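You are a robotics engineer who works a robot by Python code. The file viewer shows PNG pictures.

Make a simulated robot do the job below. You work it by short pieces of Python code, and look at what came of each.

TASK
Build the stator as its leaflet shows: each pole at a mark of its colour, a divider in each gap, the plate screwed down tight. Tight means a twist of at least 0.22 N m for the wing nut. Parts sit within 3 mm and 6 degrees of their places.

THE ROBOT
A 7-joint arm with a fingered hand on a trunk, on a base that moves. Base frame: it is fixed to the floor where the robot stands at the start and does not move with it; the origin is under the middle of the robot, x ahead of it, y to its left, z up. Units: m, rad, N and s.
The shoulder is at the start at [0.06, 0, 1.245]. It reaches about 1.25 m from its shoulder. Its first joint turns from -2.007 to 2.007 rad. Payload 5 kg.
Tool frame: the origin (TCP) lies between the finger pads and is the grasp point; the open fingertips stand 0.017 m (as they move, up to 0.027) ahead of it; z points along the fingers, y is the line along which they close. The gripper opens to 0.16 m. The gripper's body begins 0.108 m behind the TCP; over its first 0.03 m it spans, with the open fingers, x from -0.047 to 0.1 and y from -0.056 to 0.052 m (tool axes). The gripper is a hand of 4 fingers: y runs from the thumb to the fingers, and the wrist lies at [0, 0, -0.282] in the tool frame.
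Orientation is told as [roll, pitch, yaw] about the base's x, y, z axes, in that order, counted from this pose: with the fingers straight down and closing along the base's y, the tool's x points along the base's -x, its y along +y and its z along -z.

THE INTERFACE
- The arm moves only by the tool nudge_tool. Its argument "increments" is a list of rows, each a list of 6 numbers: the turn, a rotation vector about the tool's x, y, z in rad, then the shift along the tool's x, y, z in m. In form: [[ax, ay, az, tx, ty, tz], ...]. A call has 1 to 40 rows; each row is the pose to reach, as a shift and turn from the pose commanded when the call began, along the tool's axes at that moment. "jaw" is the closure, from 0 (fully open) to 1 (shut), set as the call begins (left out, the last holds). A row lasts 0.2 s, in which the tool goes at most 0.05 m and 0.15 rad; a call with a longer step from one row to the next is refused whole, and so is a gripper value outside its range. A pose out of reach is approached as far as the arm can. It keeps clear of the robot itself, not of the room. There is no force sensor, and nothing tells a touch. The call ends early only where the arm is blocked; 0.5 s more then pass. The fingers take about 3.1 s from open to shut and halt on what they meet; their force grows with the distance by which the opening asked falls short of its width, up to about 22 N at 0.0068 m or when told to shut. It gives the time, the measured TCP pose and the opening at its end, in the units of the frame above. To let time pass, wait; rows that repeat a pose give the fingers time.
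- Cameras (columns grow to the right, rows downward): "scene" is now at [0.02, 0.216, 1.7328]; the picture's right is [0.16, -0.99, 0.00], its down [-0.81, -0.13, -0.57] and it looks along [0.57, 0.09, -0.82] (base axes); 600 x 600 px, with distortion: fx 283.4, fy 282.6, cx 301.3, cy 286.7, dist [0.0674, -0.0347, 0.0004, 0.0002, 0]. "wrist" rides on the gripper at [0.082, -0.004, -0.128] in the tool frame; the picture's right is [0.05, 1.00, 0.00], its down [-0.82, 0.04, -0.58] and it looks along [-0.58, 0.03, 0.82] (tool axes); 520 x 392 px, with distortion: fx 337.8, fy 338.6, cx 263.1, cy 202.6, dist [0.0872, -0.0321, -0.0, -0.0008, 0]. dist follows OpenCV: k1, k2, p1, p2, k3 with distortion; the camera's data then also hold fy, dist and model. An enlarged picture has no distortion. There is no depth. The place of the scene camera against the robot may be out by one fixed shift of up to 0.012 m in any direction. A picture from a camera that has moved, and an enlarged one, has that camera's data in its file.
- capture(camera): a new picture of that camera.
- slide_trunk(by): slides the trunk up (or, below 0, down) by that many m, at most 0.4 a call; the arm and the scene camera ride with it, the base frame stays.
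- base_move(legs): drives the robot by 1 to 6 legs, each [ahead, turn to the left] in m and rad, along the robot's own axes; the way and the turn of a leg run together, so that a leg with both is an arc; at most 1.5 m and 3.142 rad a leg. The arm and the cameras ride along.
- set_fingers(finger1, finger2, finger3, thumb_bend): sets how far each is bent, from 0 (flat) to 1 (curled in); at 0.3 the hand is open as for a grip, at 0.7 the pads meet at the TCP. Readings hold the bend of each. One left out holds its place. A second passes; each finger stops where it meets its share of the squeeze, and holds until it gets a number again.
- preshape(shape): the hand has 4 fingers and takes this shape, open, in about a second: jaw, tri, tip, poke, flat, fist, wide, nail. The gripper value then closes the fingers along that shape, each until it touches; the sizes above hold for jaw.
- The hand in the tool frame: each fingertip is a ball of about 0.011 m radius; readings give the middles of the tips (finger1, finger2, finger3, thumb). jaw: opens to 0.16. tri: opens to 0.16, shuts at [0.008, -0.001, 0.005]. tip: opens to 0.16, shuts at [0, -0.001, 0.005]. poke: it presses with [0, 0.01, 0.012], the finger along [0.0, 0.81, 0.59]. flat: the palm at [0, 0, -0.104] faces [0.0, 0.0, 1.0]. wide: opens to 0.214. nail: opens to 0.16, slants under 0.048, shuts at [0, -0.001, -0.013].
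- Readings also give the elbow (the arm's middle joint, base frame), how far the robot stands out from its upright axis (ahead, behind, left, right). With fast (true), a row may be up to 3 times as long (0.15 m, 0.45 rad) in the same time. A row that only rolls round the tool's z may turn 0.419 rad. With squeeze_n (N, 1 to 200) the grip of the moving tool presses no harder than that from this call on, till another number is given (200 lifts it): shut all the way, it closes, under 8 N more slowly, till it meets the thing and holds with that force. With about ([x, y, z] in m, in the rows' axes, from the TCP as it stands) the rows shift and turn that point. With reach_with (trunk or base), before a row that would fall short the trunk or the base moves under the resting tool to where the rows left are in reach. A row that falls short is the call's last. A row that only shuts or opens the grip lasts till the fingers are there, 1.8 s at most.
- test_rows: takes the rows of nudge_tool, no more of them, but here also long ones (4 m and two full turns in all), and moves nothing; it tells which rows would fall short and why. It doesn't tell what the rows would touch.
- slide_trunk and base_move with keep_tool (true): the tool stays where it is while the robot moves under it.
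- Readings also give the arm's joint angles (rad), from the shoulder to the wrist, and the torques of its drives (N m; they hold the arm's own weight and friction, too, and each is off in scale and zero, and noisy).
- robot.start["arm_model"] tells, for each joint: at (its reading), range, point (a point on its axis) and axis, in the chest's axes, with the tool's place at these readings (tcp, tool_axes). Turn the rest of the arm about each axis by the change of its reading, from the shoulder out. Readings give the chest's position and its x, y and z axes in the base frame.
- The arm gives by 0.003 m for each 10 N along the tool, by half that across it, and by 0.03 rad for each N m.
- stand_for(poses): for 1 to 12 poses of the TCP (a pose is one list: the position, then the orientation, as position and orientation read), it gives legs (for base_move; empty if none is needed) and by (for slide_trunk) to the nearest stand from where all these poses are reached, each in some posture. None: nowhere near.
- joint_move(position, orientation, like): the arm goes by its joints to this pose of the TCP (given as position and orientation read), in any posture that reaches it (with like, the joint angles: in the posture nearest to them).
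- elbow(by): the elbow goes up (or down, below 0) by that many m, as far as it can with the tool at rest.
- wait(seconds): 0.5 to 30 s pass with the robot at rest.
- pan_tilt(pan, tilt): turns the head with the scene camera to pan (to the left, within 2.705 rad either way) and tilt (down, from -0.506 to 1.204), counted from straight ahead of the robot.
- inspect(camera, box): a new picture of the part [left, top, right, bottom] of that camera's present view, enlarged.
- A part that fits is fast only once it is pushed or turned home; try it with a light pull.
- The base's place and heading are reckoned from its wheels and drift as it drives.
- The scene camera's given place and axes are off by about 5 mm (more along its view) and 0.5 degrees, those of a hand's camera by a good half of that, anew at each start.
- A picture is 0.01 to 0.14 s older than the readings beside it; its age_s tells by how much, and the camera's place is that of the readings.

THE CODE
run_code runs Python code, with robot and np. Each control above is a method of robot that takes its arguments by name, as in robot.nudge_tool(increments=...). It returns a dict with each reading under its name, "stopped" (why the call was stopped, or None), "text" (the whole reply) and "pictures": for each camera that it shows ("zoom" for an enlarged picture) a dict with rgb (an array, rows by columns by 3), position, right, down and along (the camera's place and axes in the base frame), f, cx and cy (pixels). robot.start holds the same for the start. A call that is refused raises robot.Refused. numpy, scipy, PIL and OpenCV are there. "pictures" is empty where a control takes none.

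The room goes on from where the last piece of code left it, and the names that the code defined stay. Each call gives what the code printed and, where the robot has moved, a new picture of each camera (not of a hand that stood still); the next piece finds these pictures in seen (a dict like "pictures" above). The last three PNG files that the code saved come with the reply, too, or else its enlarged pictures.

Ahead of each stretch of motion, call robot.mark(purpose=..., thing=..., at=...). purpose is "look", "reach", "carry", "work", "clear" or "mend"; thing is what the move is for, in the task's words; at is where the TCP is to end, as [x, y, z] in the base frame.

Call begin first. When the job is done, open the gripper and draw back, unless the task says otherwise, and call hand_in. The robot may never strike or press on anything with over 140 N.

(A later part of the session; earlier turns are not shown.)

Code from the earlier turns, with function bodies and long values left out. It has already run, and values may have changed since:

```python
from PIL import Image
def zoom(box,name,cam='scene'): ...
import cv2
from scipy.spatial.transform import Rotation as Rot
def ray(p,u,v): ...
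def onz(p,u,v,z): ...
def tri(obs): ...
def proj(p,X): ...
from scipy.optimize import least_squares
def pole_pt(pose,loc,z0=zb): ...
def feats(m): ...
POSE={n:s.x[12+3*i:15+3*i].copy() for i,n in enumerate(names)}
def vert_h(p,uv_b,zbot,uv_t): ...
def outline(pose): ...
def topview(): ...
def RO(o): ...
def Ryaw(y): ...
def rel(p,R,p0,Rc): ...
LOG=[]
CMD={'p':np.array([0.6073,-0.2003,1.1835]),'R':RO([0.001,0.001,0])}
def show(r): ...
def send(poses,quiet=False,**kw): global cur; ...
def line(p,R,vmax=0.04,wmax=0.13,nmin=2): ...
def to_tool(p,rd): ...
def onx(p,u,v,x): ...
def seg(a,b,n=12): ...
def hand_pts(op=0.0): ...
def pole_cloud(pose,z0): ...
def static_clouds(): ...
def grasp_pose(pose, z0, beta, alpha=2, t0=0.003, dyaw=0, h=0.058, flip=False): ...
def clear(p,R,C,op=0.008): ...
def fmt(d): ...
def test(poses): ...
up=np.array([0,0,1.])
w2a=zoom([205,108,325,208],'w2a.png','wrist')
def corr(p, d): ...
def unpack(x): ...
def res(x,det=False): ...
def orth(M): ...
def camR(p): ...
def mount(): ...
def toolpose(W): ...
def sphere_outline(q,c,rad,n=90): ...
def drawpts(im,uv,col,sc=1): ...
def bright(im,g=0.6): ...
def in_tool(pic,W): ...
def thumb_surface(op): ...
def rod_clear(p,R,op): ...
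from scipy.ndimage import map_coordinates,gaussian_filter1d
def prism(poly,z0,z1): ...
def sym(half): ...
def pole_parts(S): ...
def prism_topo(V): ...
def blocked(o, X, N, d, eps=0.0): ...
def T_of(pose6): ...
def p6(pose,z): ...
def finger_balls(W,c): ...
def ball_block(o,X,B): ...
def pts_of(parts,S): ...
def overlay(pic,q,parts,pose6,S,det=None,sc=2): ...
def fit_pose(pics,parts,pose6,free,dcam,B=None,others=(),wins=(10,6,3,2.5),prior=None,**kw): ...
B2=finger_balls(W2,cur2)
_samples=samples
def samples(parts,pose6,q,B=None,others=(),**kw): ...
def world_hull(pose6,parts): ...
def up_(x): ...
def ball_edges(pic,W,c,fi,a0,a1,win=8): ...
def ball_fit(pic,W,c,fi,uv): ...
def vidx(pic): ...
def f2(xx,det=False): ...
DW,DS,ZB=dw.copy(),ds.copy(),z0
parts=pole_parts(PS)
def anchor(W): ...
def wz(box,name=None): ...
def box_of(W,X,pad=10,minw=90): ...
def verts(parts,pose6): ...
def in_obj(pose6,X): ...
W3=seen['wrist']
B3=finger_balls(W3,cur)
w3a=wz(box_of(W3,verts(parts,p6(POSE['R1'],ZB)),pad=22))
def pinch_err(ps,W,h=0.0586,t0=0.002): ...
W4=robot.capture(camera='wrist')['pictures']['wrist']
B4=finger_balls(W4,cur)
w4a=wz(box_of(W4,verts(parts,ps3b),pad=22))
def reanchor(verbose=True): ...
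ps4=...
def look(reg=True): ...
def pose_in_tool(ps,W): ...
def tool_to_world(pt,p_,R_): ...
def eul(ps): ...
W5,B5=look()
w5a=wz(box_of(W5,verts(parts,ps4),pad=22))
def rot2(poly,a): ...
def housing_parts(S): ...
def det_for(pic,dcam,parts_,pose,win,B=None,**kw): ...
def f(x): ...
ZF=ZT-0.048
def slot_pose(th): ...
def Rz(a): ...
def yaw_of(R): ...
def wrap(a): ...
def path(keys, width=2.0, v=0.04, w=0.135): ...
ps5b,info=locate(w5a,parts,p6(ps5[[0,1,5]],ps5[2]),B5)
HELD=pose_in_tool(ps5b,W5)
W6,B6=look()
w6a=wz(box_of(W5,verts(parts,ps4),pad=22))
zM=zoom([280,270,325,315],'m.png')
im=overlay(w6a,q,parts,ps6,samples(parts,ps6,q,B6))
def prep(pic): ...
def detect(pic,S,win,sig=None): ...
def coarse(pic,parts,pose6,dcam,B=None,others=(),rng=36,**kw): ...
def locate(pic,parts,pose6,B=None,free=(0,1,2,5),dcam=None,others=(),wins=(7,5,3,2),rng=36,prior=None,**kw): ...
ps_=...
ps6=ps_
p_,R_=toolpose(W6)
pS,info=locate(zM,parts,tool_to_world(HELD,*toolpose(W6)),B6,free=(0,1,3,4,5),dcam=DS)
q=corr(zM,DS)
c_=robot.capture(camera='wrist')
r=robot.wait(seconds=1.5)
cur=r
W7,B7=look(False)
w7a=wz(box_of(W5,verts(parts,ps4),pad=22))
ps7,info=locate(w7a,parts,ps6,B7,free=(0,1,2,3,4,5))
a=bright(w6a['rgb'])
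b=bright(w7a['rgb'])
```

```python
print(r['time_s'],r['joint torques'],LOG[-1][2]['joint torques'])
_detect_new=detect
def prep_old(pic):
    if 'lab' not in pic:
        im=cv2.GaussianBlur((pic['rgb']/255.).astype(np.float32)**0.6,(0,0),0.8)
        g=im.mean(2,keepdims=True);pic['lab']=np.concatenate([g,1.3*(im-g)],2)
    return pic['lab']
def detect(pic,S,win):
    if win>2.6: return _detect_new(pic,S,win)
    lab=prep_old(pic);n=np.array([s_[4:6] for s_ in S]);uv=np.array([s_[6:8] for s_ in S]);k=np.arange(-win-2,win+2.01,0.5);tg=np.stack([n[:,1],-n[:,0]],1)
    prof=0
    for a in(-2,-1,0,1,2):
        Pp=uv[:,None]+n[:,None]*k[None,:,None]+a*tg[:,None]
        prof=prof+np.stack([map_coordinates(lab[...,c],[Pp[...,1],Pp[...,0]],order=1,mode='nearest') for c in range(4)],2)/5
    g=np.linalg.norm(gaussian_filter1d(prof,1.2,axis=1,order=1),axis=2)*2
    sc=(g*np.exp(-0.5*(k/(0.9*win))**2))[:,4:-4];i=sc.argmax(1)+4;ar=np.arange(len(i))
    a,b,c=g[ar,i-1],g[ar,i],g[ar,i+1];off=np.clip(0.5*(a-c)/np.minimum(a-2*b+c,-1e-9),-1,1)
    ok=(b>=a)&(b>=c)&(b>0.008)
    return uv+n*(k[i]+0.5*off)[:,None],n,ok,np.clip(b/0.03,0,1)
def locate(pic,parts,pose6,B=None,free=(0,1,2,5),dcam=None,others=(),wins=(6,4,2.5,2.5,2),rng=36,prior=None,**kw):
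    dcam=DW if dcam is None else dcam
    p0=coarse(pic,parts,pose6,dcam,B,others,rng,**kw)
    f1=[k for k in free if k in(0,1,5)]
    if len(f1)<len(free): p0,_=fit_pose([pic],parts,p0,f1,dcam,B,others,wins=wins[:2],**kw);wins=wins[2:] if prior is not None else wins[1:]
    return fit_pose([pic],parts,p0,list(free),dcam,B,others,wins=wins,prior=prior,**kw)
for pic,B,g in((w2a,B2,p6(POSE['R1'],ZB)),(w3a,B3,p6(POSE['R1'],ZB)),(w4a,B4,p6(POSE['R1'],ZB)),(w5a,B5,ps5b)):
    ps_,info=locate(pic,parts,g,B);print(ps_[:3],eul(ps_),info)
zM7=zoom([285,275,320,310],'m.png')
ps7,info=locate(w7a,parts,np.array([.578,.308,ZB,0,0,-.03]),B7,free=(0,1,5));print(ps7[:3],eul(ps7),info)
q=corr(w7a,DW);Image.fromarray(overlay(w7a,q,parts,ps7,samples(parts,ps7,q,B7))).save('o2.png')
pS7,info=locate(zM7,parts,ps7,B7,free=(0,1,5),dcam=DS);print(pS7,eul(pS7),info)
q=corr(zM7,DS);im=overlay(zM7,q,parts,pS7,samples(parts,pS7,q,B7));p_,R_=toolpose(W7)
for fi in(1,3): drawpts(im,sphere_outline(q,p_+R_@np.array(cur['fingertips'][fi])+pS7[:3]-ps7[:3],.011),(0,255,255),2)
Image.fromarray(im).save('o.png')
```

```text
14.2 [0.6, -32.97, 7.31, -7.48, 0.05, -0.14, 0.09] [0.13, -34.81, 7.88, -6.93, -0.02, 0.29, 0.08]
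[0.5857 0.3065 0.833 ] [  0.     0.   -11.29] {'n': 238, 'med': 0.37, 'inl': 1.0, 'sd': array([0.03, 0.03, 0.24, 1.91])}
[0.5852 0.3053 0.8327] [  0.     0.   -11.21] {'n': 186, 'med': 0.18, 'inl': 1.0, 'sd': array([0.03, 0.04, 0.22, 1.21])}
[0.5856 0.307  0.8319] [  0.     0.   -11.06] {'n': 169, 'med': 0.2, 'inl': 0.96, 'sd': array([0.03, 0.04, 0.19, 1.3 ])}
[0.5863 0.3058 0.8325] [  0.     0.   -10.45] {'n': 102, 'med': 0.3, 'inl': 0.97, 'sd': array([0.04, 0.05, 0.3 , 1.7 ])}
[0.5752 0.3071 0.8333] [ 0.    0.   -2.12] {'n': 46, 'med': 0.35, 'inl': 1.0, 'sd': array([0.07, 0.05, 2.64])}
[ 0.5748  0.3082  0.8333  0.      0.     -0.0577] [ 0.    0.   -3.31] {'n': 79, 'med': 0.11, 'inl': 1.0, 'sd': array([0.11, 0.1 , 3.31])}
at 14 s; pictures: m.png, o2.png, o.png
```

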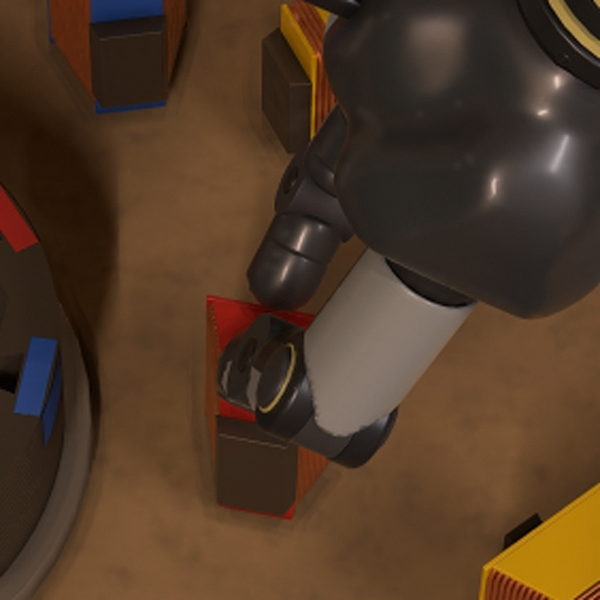

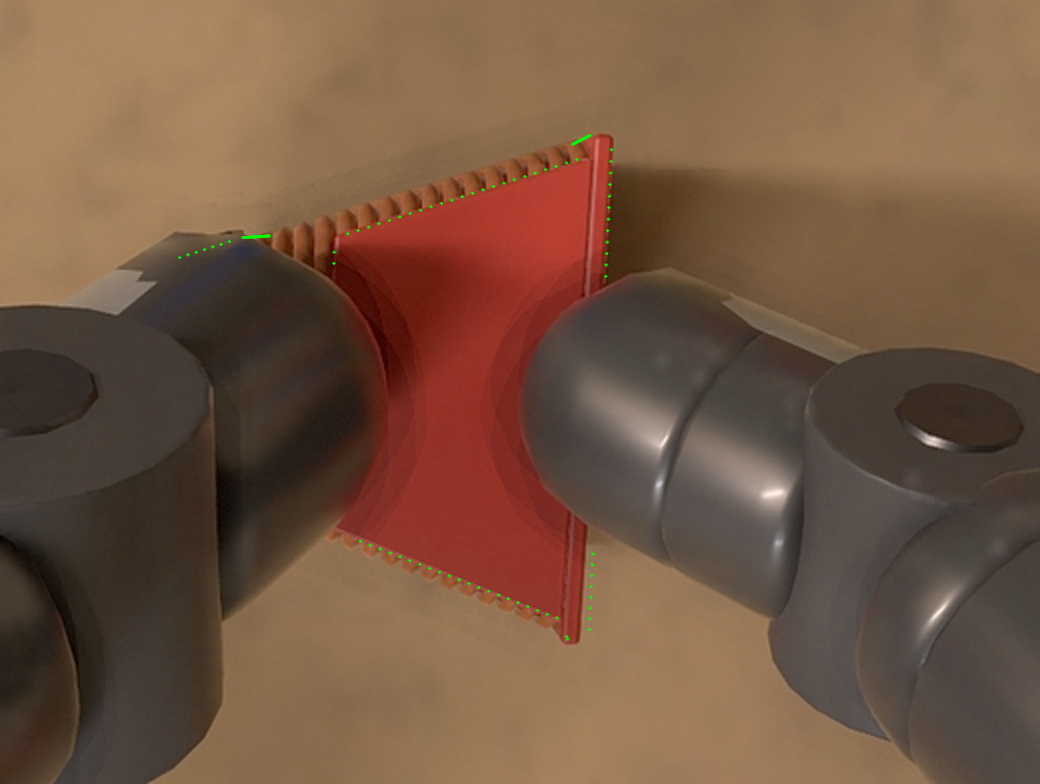

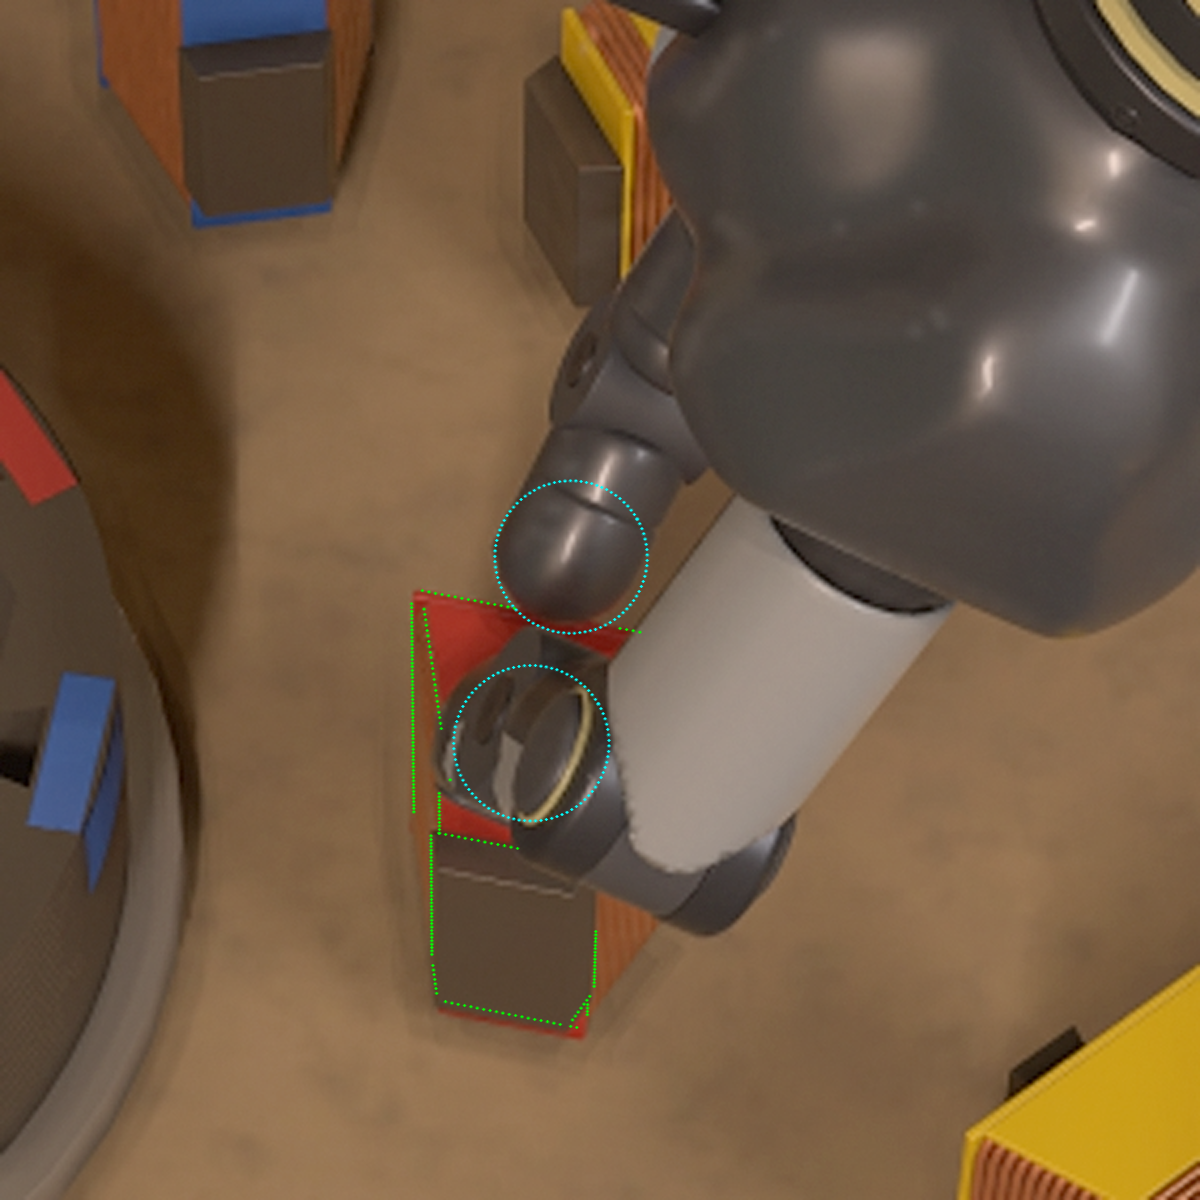

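```python
def coarse(pic,parts,pose6,dcam,B=None,others=(),rng=36,yaws=(0,-1.5,1.5,-3,3,-4.5,4.5),**kw):
    q=corr(pic,dcam);S0_=samples(parts,pose6,q,B,others,**kw)
    if len(S0_)<10: return np.array(pose6)
    R,t=T_of(pose6);X=pts_of(parts,S0_)@R.T+t;c=X.mean(0);z=(c-q['position'])@q['along'];sg=max(1.2,q['f']/z*0.00045)
    keep=[];last=None
    for i,s_ in enumerate(S0_):
        if last is None or abs(s_[6]-last[0])+abs(s_[7]-last[1])>=3: keep.append(i);last=s_[6:8]
    X=X[keep];N=np.array([S0_[i][4:6] for i in keep])
    lab=cv2.GaussianBlur(prep(pic),(0,0),sg);gx=cv2.Sobel(lab,cv2.CV_32F,1,0)/8*sg;gy=cv2.Sobel(lab,cv2.CV_32F,0,1)/8*sg
    m=rng+60;gx=np.pad(gx,((m,m),(m,m),(0,0)));gy=np.pad(gy,((m,m),(m,m),(0,0)));best=(-1,)
    for yw in yaws:
        G=Rz(np.radians(yw));uv=np.round(proj(q,(X-c)@G.T+c)).astype(int)+m-rng;sc=np.zeros((2*rng+1,2*rng+1))
        for (u,v),n in zip(uv,N):
            a=gx[v:v+2*rng+1,u:u+2*rng+1];b=gy[v:v+2*rng+1,u:u+2*rng+1]
            if a.shape[:2]!=sc.shape: continue
            sc+=np.sqrt(np.minimum(np.maximum(np.linalg.norm(a*n[0]+b*n[1],axis=2)-np.linalg.norm(-a*n[1]+b*n[0],axis=2),0),0.12)+0.01)
        if sc.max()>best[0]: best=(sc.max(),G,np.array(np.unravel_index(sc.argmax(),sc.shape))-rng)
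    _,G,(dv,du)=best
    return np.r_[G@(t-c)+c+(du*q['right']+dv*q['down'])*z/q['f'],Rot.from_matrix(G@R).as_rotvec()]
def locate(pic,parts,pose6,B=None,free=(0,1,2,5),dcam=None,others=(),wins=(6,4,2.5,2.5,2),rng=36,prior=None,yaws=(0,-1.5,1.5,-3,3,-4.5,4.5),**kw):
    dcam=DW if dcam is None else dcam
    p0=coarse(pic,parts,pose6,dcam,B,others,rng,yaws if 5 in free else (0,),**kw)
    if 2 not in free:  # slide back along the view to the given height
        q=corr(pic,dcam);d=p0[:3]+[0,0,.04]-q['position'];p0[:3]+=d*(pose6[2]-p0[2])/d[2]
    f1=[k for k in free if k in(0,1,5)]
    if len(f1)<len(free): p0,_=fit_pose([pic],parts,p0,f1,dcam,B,others,wins=wins[:1],**kw)
    return fit_pose([pic],parts,p0,list(free),dcam,B,others,wins=wins,prior=prior,**kw)
ps7,info=locate(w7a,parts,np.array([.5755,.308,ZB,0,0,-.06]),B7,free=(0,1,2,5));print(ps7[:3],eul(ps7),info)
q=corr(w7a,DW);Image.fromarray(overlay(w7a,q,parts,ps7,samples(parts,ps7,q,B7))).save('o2.png')
pS7,info=locate(zM7,parts,np.r_[ps7[:2],ZB,ps7[3:]],B7,free=(0,1,5),dcam=DS);print(pS7,eul(pS7),info)
def ball_ray(pic,dcam,C,a0,a1,win):
    q=corr(pic,dcam)
    for w_ in(win,win/2,3):
        uv=sphere_outline(q,C,0.0108,120);cc=proj(q,C)[0];n=(uv-cc)/np.linalg.norm(uv-cc,axis=1)[:,None];a=np.degrees(np.arctan2(-n[:,1],n[:,0]))%360
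        k=(a>a0)&(a<a1);d,n,ok,w=detect(pic,[(0,0,0,0,*nn,*u) for nn,u in zip(n[k],uv[k])],w_);Dr=np.array([ray(q,*u)[1] for u in d[ok]])
        def f(x): c=C+x[0]*q['right']+x[1]*q['down']-q['position'];return (np.sqrt(c@c-(Dr@c)**2)-0.0108)*1000
        s_=least_squares(f,[0,0],loss='cauchy',f_scale=.3,x_scale=.001);C=C+s_.x[0]*q['right']+s_.x[1]*q['down']
    print('ball',np.median(np.abs(s_.fun)),len(Dr));return q['position'],C
def two_rays(L):
    A=np.zeros((3,3));b=np.zeros(3)
    for o,c in L: d=(c-o)/np.linalg.norm(c-o);M=np.eye(3)-np.outer(d,d);A+=M;b+=M@o
    return np.linalg.solve(A,b)
p_,R_=toolpose(W7);C=p_+R_@np.array(cur['fingertips'][1])
o1,c1=ball_ray(w7a,DW,C,100,240,10);o2,c2=ball_ray(zM7,DS,C+pS7[:3]-ps7[:3],170,340,8)
print('by readings',in_obj(ps7,C)*1000,'by two views',two_rays([(in_obj(ps7,o1)[0],in_obj(ps7,c1)[0]),(in_obj(pS7,o2)[0],in_obj(pS7,c2)[0])])*1000)
q=corr(zM7,DS);im=overlay(zM7,q,parts,pS7,samples(parts,pS7,q,B7));drawpts(im,sphere_outline(q,c2,.0108),(0,255,255),2);Image.fromarray(im).save('o.png')
```

```text
[0.5746 0.307  0.8302] [ 0.    0.   -1.43] {'n': 44, 'med': 0.4, 'inl': 0.98, 'sd': array([0.07, 0.06, 0.54, 2.71])}
[ 0.5748  0.3082  0.8333  0.      0.     -0.0578] [ 0.    0.   -3.31] {'n': 79, 'med': 0.12, 'inl': 1.0, 'sd': array([0.11, 0.1 , 3.31])}
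ball 0.022940873966953435 46
ball 0.20056341533465116 54
by readings [[ 3.8982 -0.15   74.0744]] by two views [ 3.8017  0.1074 73.8117]
at 14 s; pictures: o2.png, o.png
```

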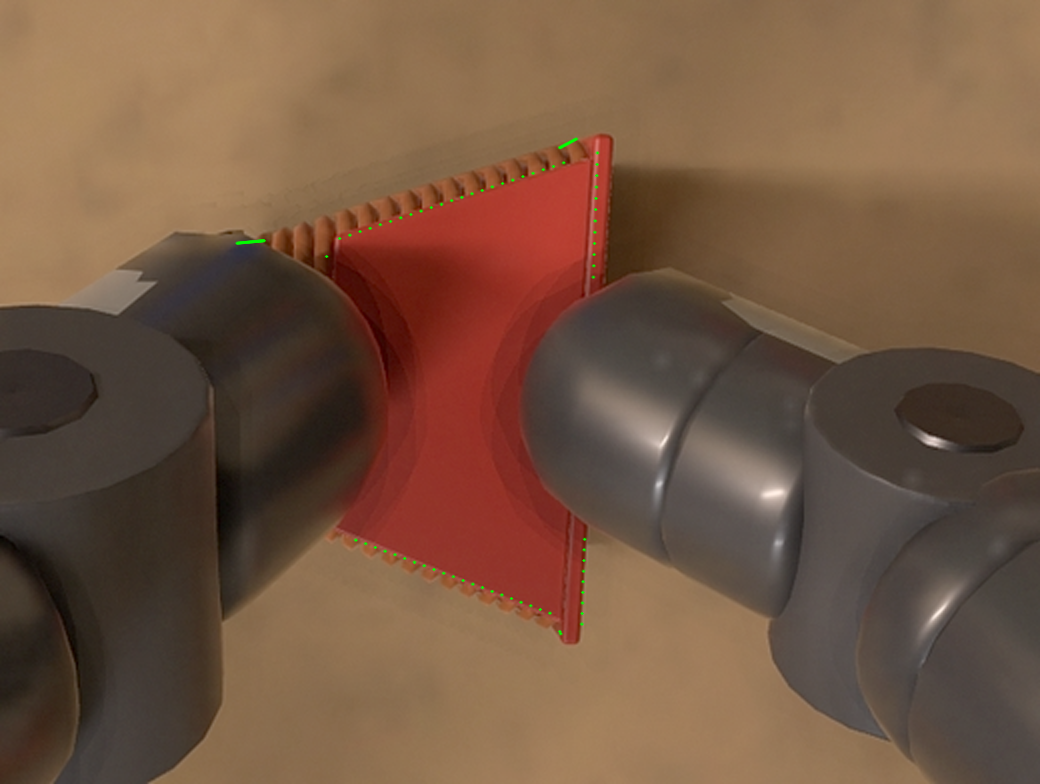

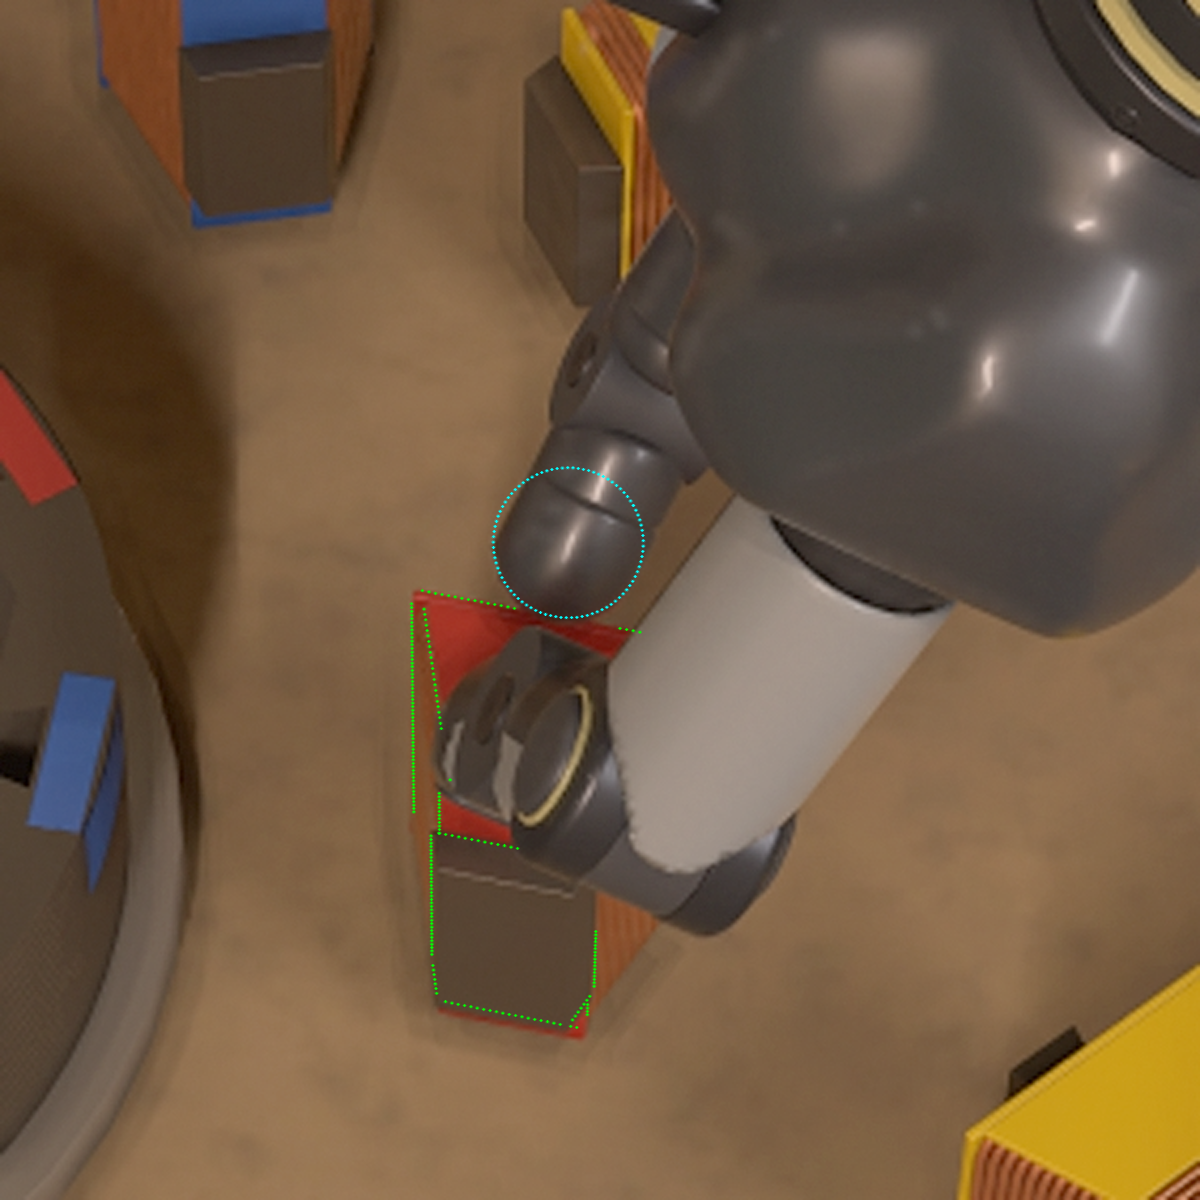

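```python
def samples(parts,pose6,q,B=None,others=(),**kw):
    kw=dict(kw);kw['step']=0.0005
    S=[s_ for s_ in _samples(parts,pose6,q,B,others,**kw) if not(s_[0]=='of' and {s_[1],s_[2]}=={5,6})]
    out=[];last=None
    for s_ in S:
        if last is None or s_[:3]!=last[:3] or np.hypot(s_[6]-last[6],s_[7]-last[7])>=3.5: out.append(s_);last=s_
    from collections import Counter
    cnt=Counter(s_[:3] for s_ in out)
    return [s_ for s_ in out if cnt[s_[:3]]>=4]
g=np.array([.5755,.308,ZB,0,0,-.03])
c0=coarse(w7a,parts,g,DW,B7);print(c0[:3],eul(c0))
q=corr(w7a,DW)
for wins in[(6,),(6,4),(6,4,2.5,2.5,2)]:
    ps7,info=fit_pose([w7a],parts,c0,[0,1,2,5],DW,B7,wins=wins);print(ps7[:3],eul(ps7),info)
Image.fromarray(overlay(w7a,q,parts,c0,samples(parts,c0,q,B7))).save('o.png')
Image.fromarray(overlay(w7a,q,parts,ps7,samples(parts,ps7,q,B7))).save('o2.png')
```

```text
[0.5749 0.307  0.8334] [ 0.    0.   -3.22]
[0.5749 0.3069 0.8328] [ 0.    0.   -3.37] {'n': 74, 'med': 0.18, 'inl': 0.89, 'sd': array([0.04, 0.04, 0.26, 2.11])}
[0.575  0.3069 0.8321] [ 0.   0.  -3.4] {'n': 72, 'med': 0.18, 'inl': 0.92, 'sd': array([0.04, 0.04, 0.28, 2.16])}
[0.575  0.3069 0.8315] [ 0.    0.   -3.25] {'n': 61, 'med': 0.06, 'inl': 1.0, 'sd': array([0.04, 0.04, 0.27, 2.19])}
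at 14 s; pictures: o.png, o2.png
```

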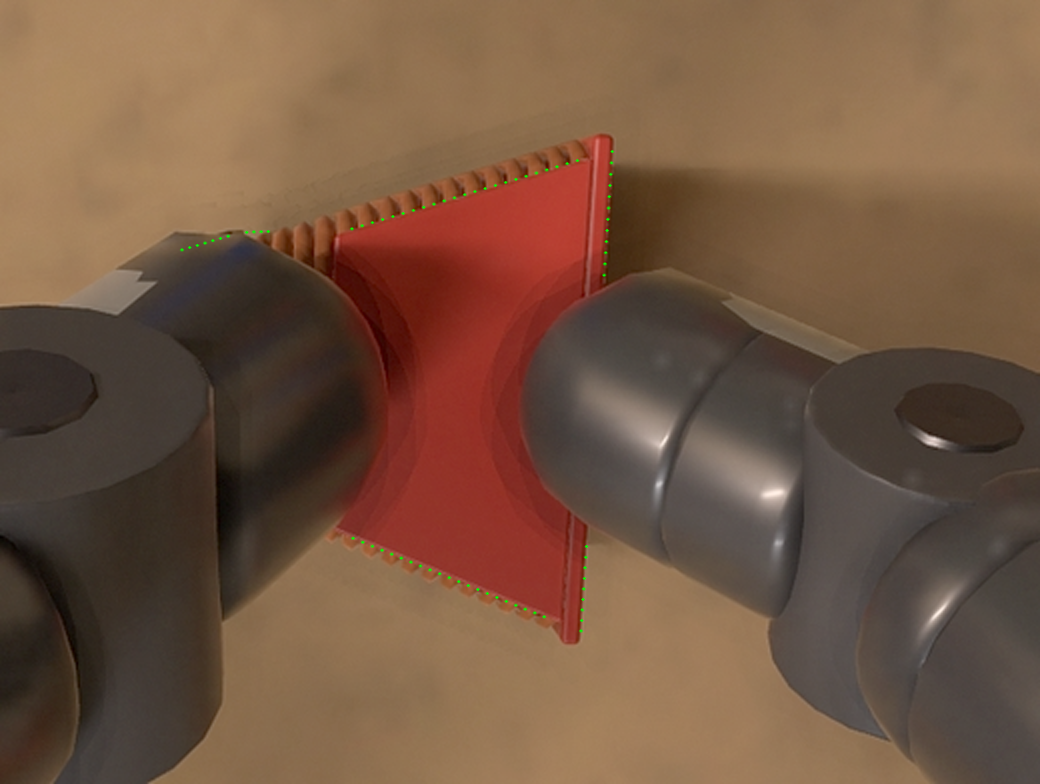

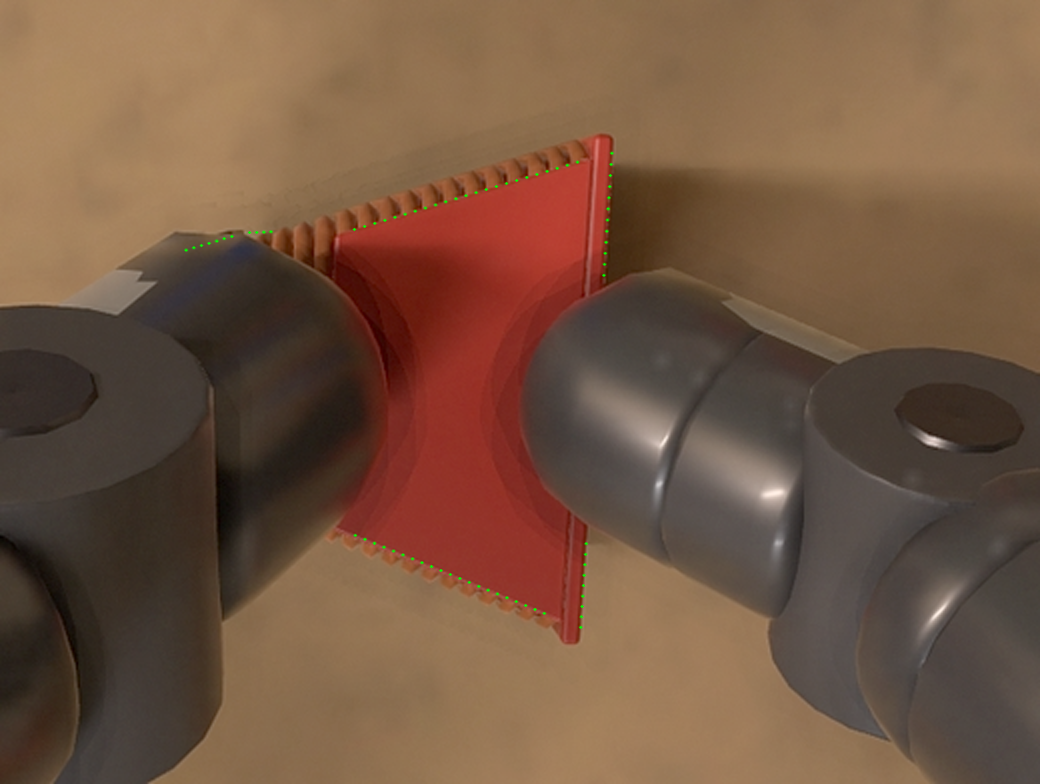

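```python
ps7,info=locate(w7a,parts,ps7,B7);print(ps7[:3],eul(ps7),info)
pS7,info=locate(zM7,parts,np.r_[ps7[:2],ZB,ps7[3:]],B7,free=(0,1,5),dcam=DS);print(pS7,eul(pS7),info)
p_,R_=toolpose(W7);C=p_+R_@np.array(cur['fingertips'][1])
o1,c1=ball_ray(w7a,DW,C,100,240,10);o2,c2=ball_ray(zM7,DS,C+pS7[:3]-ps7[:3],170,340,8)
print('by readings',in_obj(ps7,C)*1000,'by two views',two_rays([(in_obj(ps7,o1)[0],in_obj(ps7,c1)[0]),(in_obj(pS7,o2)[0],in_obj(pS7,c2)[0])])*1000)
q=corr(zM7,DS);im=overlay(zM7,q,parts,pS7,samples(parts,pS7,q,B7));drawpts(im,sphere_outline(q,c2,.0108),(0,255,255),2);Image.fromarray(im).save('o.png')
for pic,W,B,g,c in((w4a,W4,B4,ps4,LOG[3][2]),(w5a,W5,B5,ps5b,LOG[4][2]),(w6a,W6,B6,tool_to_world(HELD,*toolpose(W6)),LOG[5][2])):
    for fr in[(0,1,2,5),(0,1,2,3,4,5)]:
        ps_,info=locate(pic,parts,g,B,free=fr);p_,R_=toolpose(W)
        print(ps_[:3],eul(ps_),info['n'],info['med'],np.round(in_obj(ps_,np.array([[0,c['fingertips'][1][1],.0062],[0,c['fingertips'][3][1],.004]])@R_.T+p_)*1000,1).tolist())
ps6=ps_
pS6,info=locate(zM,parts,ps6,B6,free=(0,1,3,4,5),dcam=DS);print(pS6[:3],eul(pS6),info)
p_,R_=toolpose(W6);C=p_+R_@np.array(LOG[5][2]['fingertips'][1])
o1,c1=ball_ray(w6a,DW,C,100,240,10);o2,c2=ball_ray(zM,DS,C+pS6[:3]-ps6[:3],170,340,8)
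print('lifted: by readings',in_obj(ps6,C)*1000,'by two views',two_rays([(in_obj(ps6,o1)[0],in_obj(ps6,c1)[0]),(in_obj(pS6,o2)[0],in_obj(pS6,c2)[0])])*1000)
q=corr(zM,DS);im=overlay(zM,q,parts,pS6,samples(parts,pS6,q,B6));drawpts(im,sphere_outline(q,c2,.0108),(0,255,255),2);Image.fromarray(im).save('o2.png')
```

```text
[0.575  0.3069 0.8315] [ 0.    0.   -3.25] {'n': 61, 'med': 0.06, 'inl': 1.0, 'sd': array([0.04, 0.04, 0.27, 2.19])}
[ 0.5748  0.3081  0.8333  0.      0.     -0.0595] [ 0.    0.   -3.41] {'n': 39, 'med': 0.11, 'inl': 1.0, 'sd': array([0.14, 0.14, 4.58])}
ball 0.022940873966953435 46
ball 0.2923490008890656 55
by readings [[ 3.4427 -0.0134 72.7338]] by two views [ 3.328   0.1332 73.1682]
[0.5857 0.3069 0.8313] [  0.     0.   -11.11] 122 0.16 [[16.1, 4.1, 58.8], [-46.6, -6.4, 58.7]]
[0.5842 0.3074 0.8313] [  0.22   1.51 -11.22] 119 0.16 [[16.1, 4.1, 59.1], [-46.5, -6.6, 57.5]]
[0.5863 0.306  0.8335] [  0.     0.   -10.96] 88 0.08 [[10.3, 1.4, 58.0], [-41.8, -7.4, 58.3]]
[0.5905 0.3072 0.8335] [  2.18  -3.79 -10.76] 82 0.1 [[10.2, 1.5, 57.4], [-41.8, -6.9, 61.5]]
[0.5842 0.3075 0.8444] [ 0.    0.01 -8.27] 90 0.09 [[8.5, -0.1, 60.3], [-40.6, -6.0, 60.7]]
[0.5849 0.3088 0.8447] [ 1.34 -0.49 -8.17] 90 0.15 [[8.5, -0.1, 60.0], [-40.5, -5.9, 61.0]]
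[0.5832 0.3079 0.8447] [-0.94  1.59 -8.75] {'n': 70, 'med': 0.11, 'inl': 0.99, 'sd': array([0.16, 0.15, 3.77, 3.46, 2.92])}
ball 0.10265448880054928 46
ball 0.1837670763936861 55
lifted: by readings [[ 8.503   0.6667 58.3524]] by two views [ 7.7016  0.4795 64.3131]
at 14 s; pictures: o.png, o2.png
```

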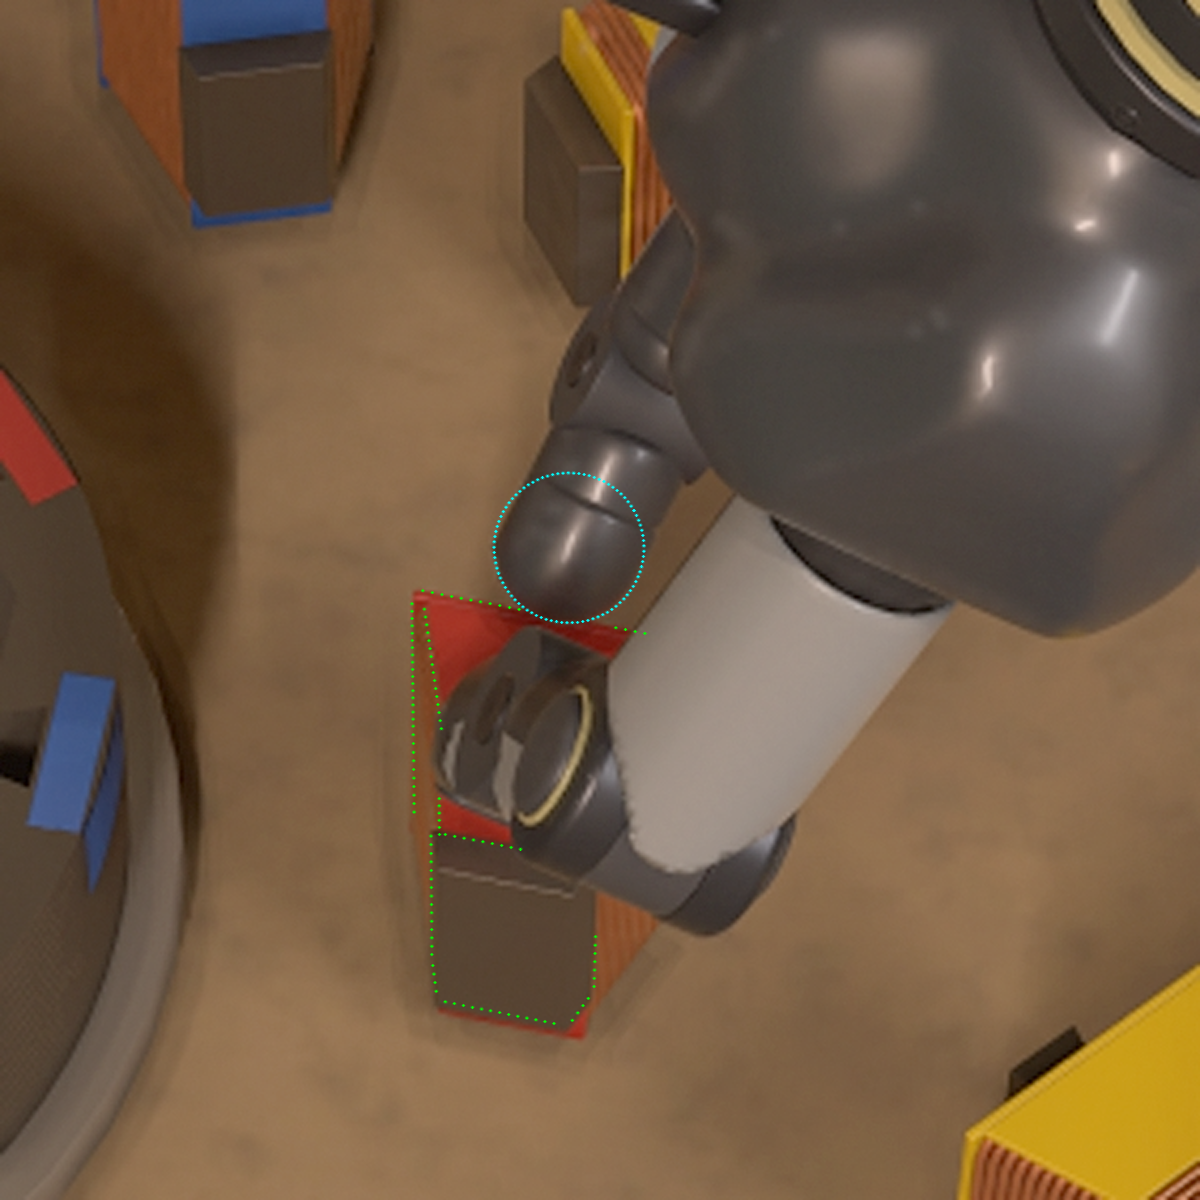

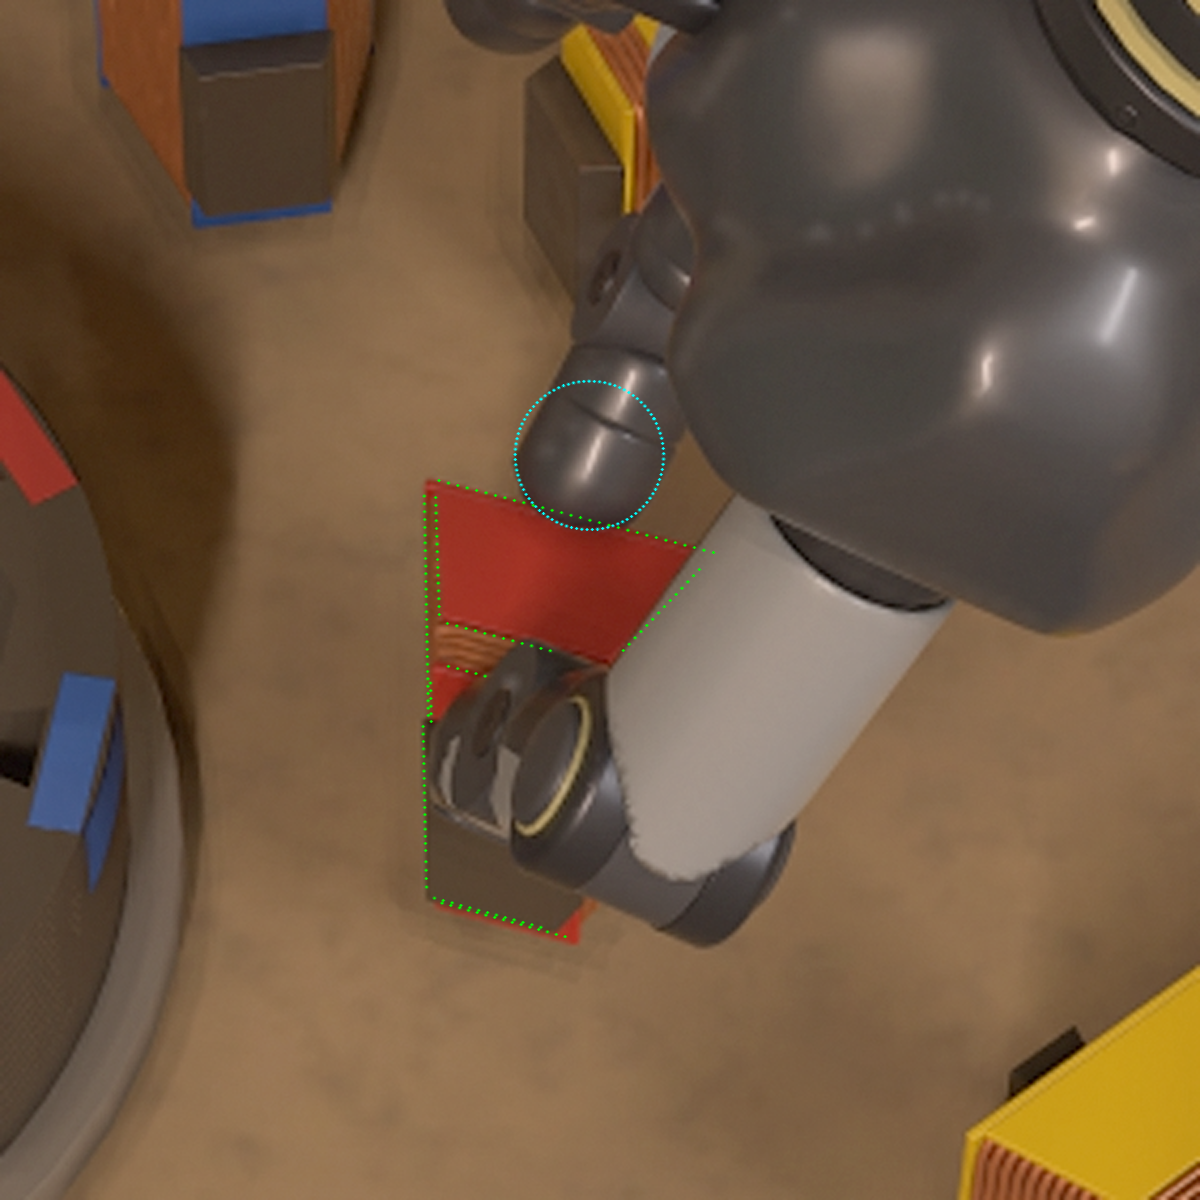

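```python
POSE['R1']=np.array([0.5749,0.3072,np.radians(-3.3)])
PINCH=np.array([0,-0.001,0.0052])
def side_pose(pose,z0,h=0.052,u0=-0.0189,alpha=2.3,out=True):
    c=pole_pt(pose,[u0,0,h],z0)[0]
    R=Ryaw(pose[2]+(np.pi if out else 0))@Rot.from_rotvec([np.radians(-alpha),0,0]).as_matrix()
    return c-R@PINCH,R
reanchor(False)
pg,Rg=side_pose(POSE['R1'],ZB);ps,Rs=side_pose(slot_pose(70),ZF)
def slerp(Ra,Rb,t): return Rot.from_rotvec(Rot.from_matrix(Rb@Ra.T).as_rotvec()*t).as_matrix()@Ra
rows=path([(CMD['p']+.012*up,slerp(CMD['R'],Rg,.08)),(pg+.032*up,Rg),(pg,Rg,0.018)])
print(len(rows),test(rows+[(pg+.08*up,Rg),(ps+.06*up,Rs),(ps,Rs)]))
robot.mark(purpose='mend',thing='red pole',at=list(map(float,pg)))
r=send(rows,jaw=0.72,squeeze_n=8)
W8,B8=look()
g=p6(POSE['R1'],ZB);w8a=wz(box_of(W8,verts(parts,g),pad=16))
ps8,info=locate(w8a,parts,g,B8);print(ps8[:3],eul(ps8),info)
p_,R_=toolpose(W8);print('tips in pole frame',in_obj(ps8,np.array(cur['fingertips'])[[1,3]]@R_.T+p_)*1000)
q=corr(w8a,DW);Image.fromarray(overlay(w8a,q,parts,ps8,samples(parts,ps8,q,B8))).save('o.png')
```

```text
17 every row is in reach
t 18.2 stop None pos [0.5548, 0.3081, 0.891] ori [  2.41  -0.06 176.87] open 0.0441 
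 meas-cmd mm [-1.2  0.6  0.4] rot deg [-0.1   0.06  0.17] 
 tips [0.0001, 0.0332, 0.0063] [-0.0001, -0.0349, 0.0036] q [-1.03, 0.85, -0.572, 1.993, 0.792, 0.56, 1.529] tau [0.71, -36.63, -6.16, -7.19, -0.2, 0.09, 0.11] elbow [0.2879, 0.3309, 1.5449] chest z 1.2443
[0.5747 0.308  0.8333] [ 0.    0.   -2.85] {'n': 182, 'med': 0.25, 'inl': 0.99, 'sd': array([0.06, 0.03, 0.12, 2.63])}
tips in pole frame [[-19.0629 -34.6453  51.257 ]
 [-19.0844  33.5081  51.0232]]
at 18 s; pictures: scene, wrist, o.png
```

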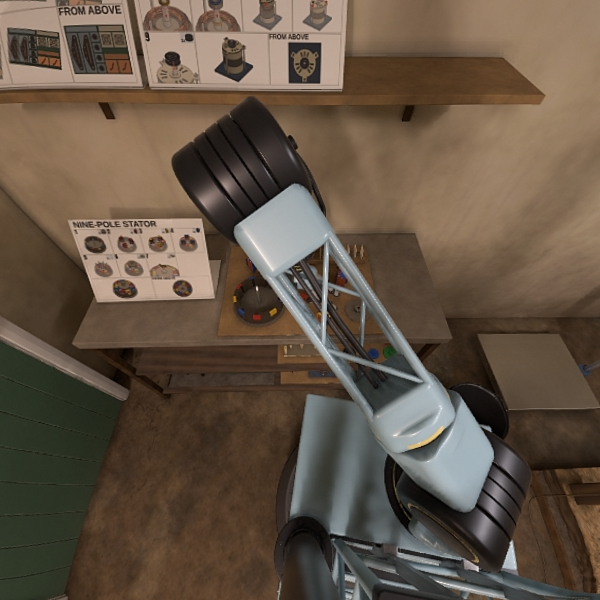

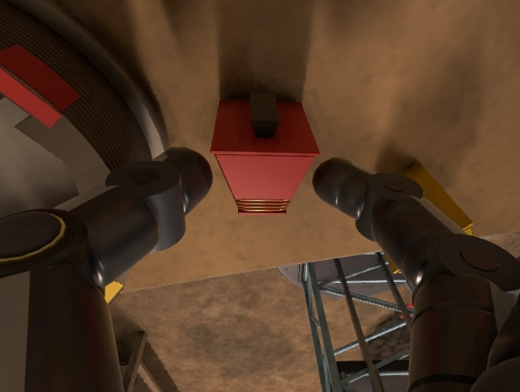

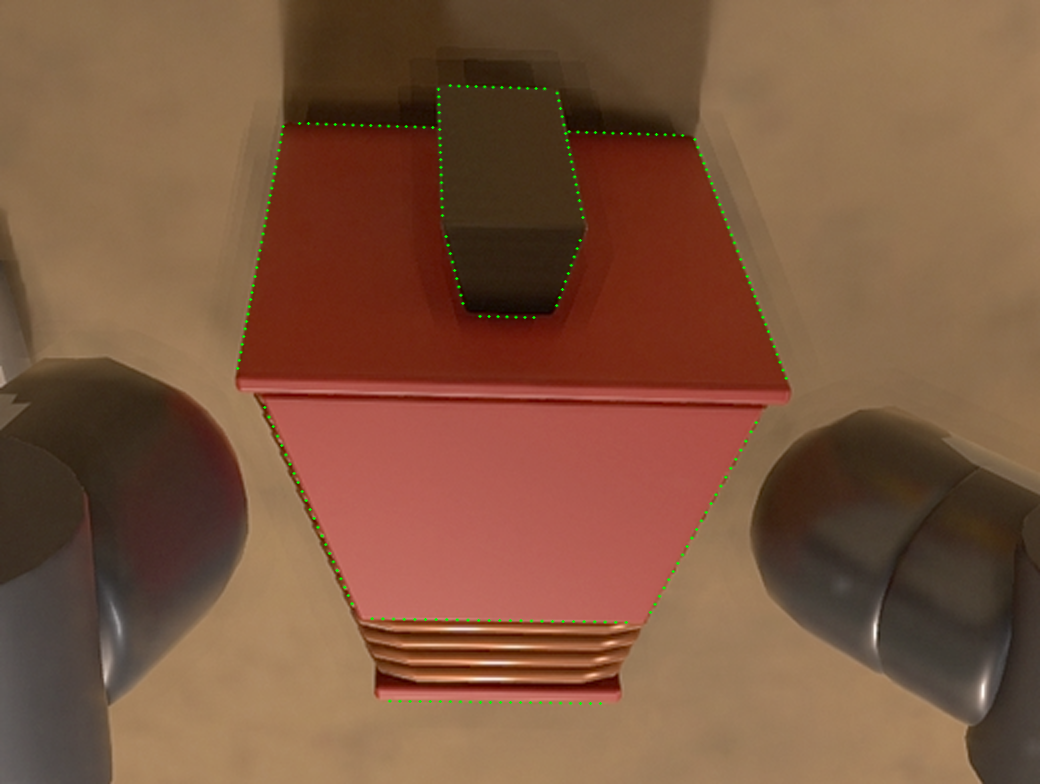

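```python
def fingers(**kw):
    global cur
    r=robot.set_fingers(**kw);cur=r;print('t',r['time_s'],'bend',r['bend'],'open',r['opening'],r['fingertips']);return r
def held_fit(guess_tool,free=(0,1,2,3,4,5),reg=False,name=None,rng=30):
    W,B=look(reg);g=tool_to_world(guess_tool,*toolpose(W));pic=wz(box_of(W,verts(parts,g),pad=14))
    ps_,info=locate(pic,parts,g,B,free=free,rng=rng);pt=pose_in_tool(ps_,W)
    tips=np.array([[0,cur['fingertips'][1][1],.0062],[0,cur['fingertips'][3][1],.004]])
    print('pole',ps_[:3],eul(ps_),info['n'],info['med'],'tips',np.round(in_obj(pt,tips)*1000,2).tolist())
    if name: q=corr(pic,DW);Image.fromarray(overlay(pic,q,parts,ps_,samples(parts,ps_,q,B))).save(name)
    return pt,ps_,W,B,pic
pt,*_=held_fit(pose_in_tool(ps8,W8))
fingers(finger1=0.0,finger2=0.7,finger3=0.0,thumb_bend=0.7)
pt,*_=held_fit(pt,name='o.png')
```

```text
pole [0.5748 0.3081 0.8332] [ 0.16 -0.05 -2.96] 174 0.18 tips [[-19.05, -34.63, 51.55], [-19.0, 33.5, 50.62]]
t 19.5 bend [0.0, 0.6, 0.0, 0.66] open 0.1422 [[0.0297, 0.1274, -0.0171], [-0.0006, 0.0275, 0.0102], [-0.0297, 0.1262, -0.0161], [-0.0003, -0.0261, 0.0057]]
pole [0.5749 0.3066 0.8345] [ 1.33 -0.58 -3.9 ] 180 0.12 tips [[-18.95, -26.69, 51.56], [-19.37, 26.94, 50.28]]
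at 20 s; pictures: scene, wrist, o.png
```

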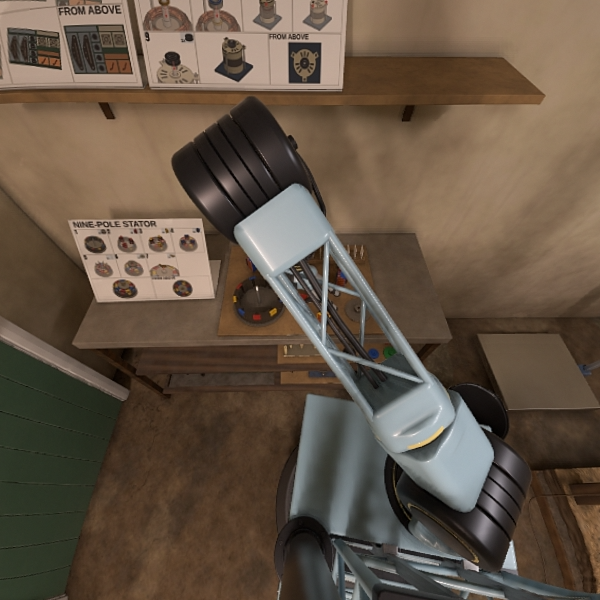

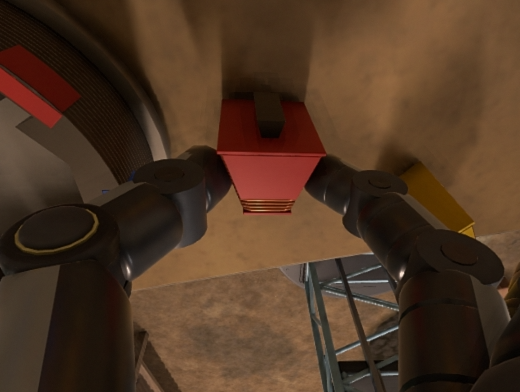

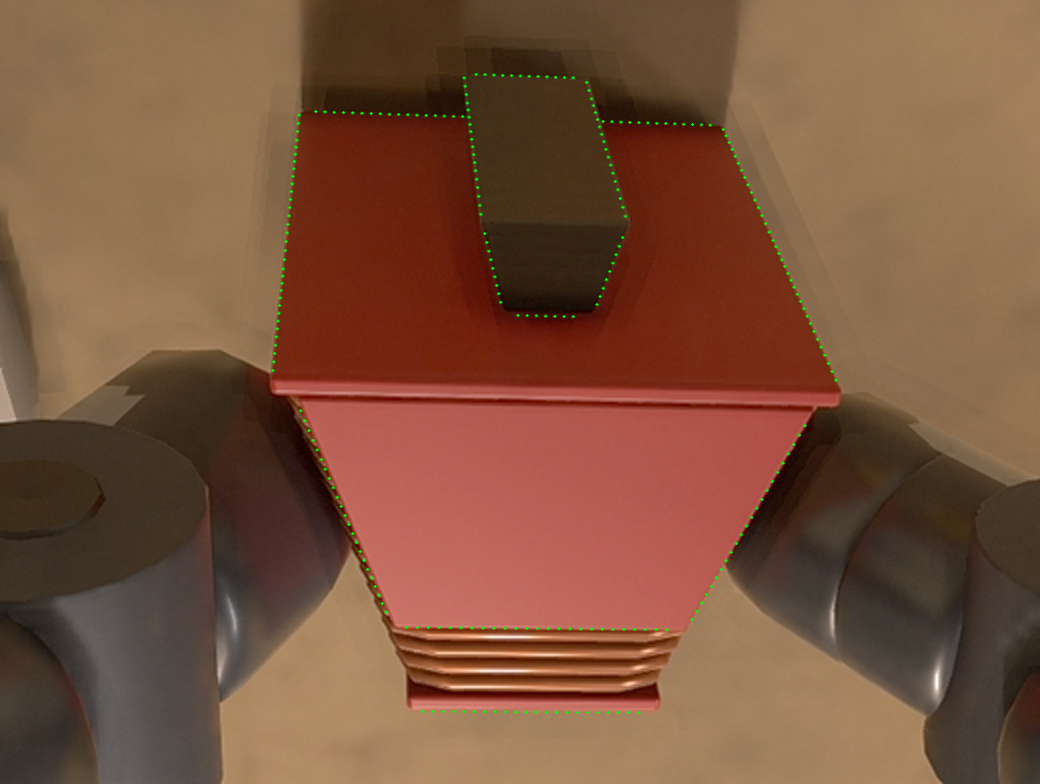

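```python
robot.mark(purpose='carry',thing='red pole',at=list(map(float,ps)))
r=send([(CMD['p']+up*d,CMD['R']) for d in(0.002,0.006)]);print(r['bend'])
pt1,*_=held_fit(pt)
r=robot.wait(seconds=2);cur=r;print(r['time_s'],r['bend'],r['fingertips'])
pt2,*_=held_fit(pt1,name='o.png')
print((pt2-pt1)[:3]*1000,np.degrees((Rot.from_rotvec(pt2[3:])*Rot.from_rotvec(pt1[3:]).inv()).as_rotvec()))
```

```text
t 20.3 stop None pos [0.5553, 0.3088, 0.8967] ori [  2.41  -0.06 176.53] open 0.1411 
 meas-cmd mm [-0.7  1.3  0.1] rot deg [-0.1   0.06 -0.17] 
 tips [-0.0006, 0.0275, 0.0102] [-0.0005, -0.0257, 0.0062] q [-1.037, 0.841, -0.583, 1.995, 0.785, 0.571, 1.543] tau [-0.43, -34.88, -7.52, -7.42, -0.2, -0.21, 0.18] elbow [0.2821, 0.33, 1.5532] chest z 1.2443
[0.0, 0.61, 0.0, 0.66]
pole [0.5775 0.3065 0.8386] [ 1.47 -0.1  -5.34] 120 0.11 tips [[-21.5, -26.15, 53.15], [-23.29, 27.04, 51.76]]
22.3 [0.0, 0.61, 0.0, 0.66] [[0.0297, 0.1274, -0.0171], [-0.0006, 0.0275, 0.0102], [-0.0297, 0.1262, -0.0161], [-0.0005, -0.0257, 0.0062]]
pole [0.5788 0.307  0.8351] [ 1.78 -0.42 -6.1 ] 110 0.14 tips [[-22.05, -26.59, 56.91], [-24.55, 26.57, 55.24]]
[ 1.2715 -0.6514  3.4351] [0.3125 0.3039 0.7827]
at 22 s; pictures: scene, wrist, o.png
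```

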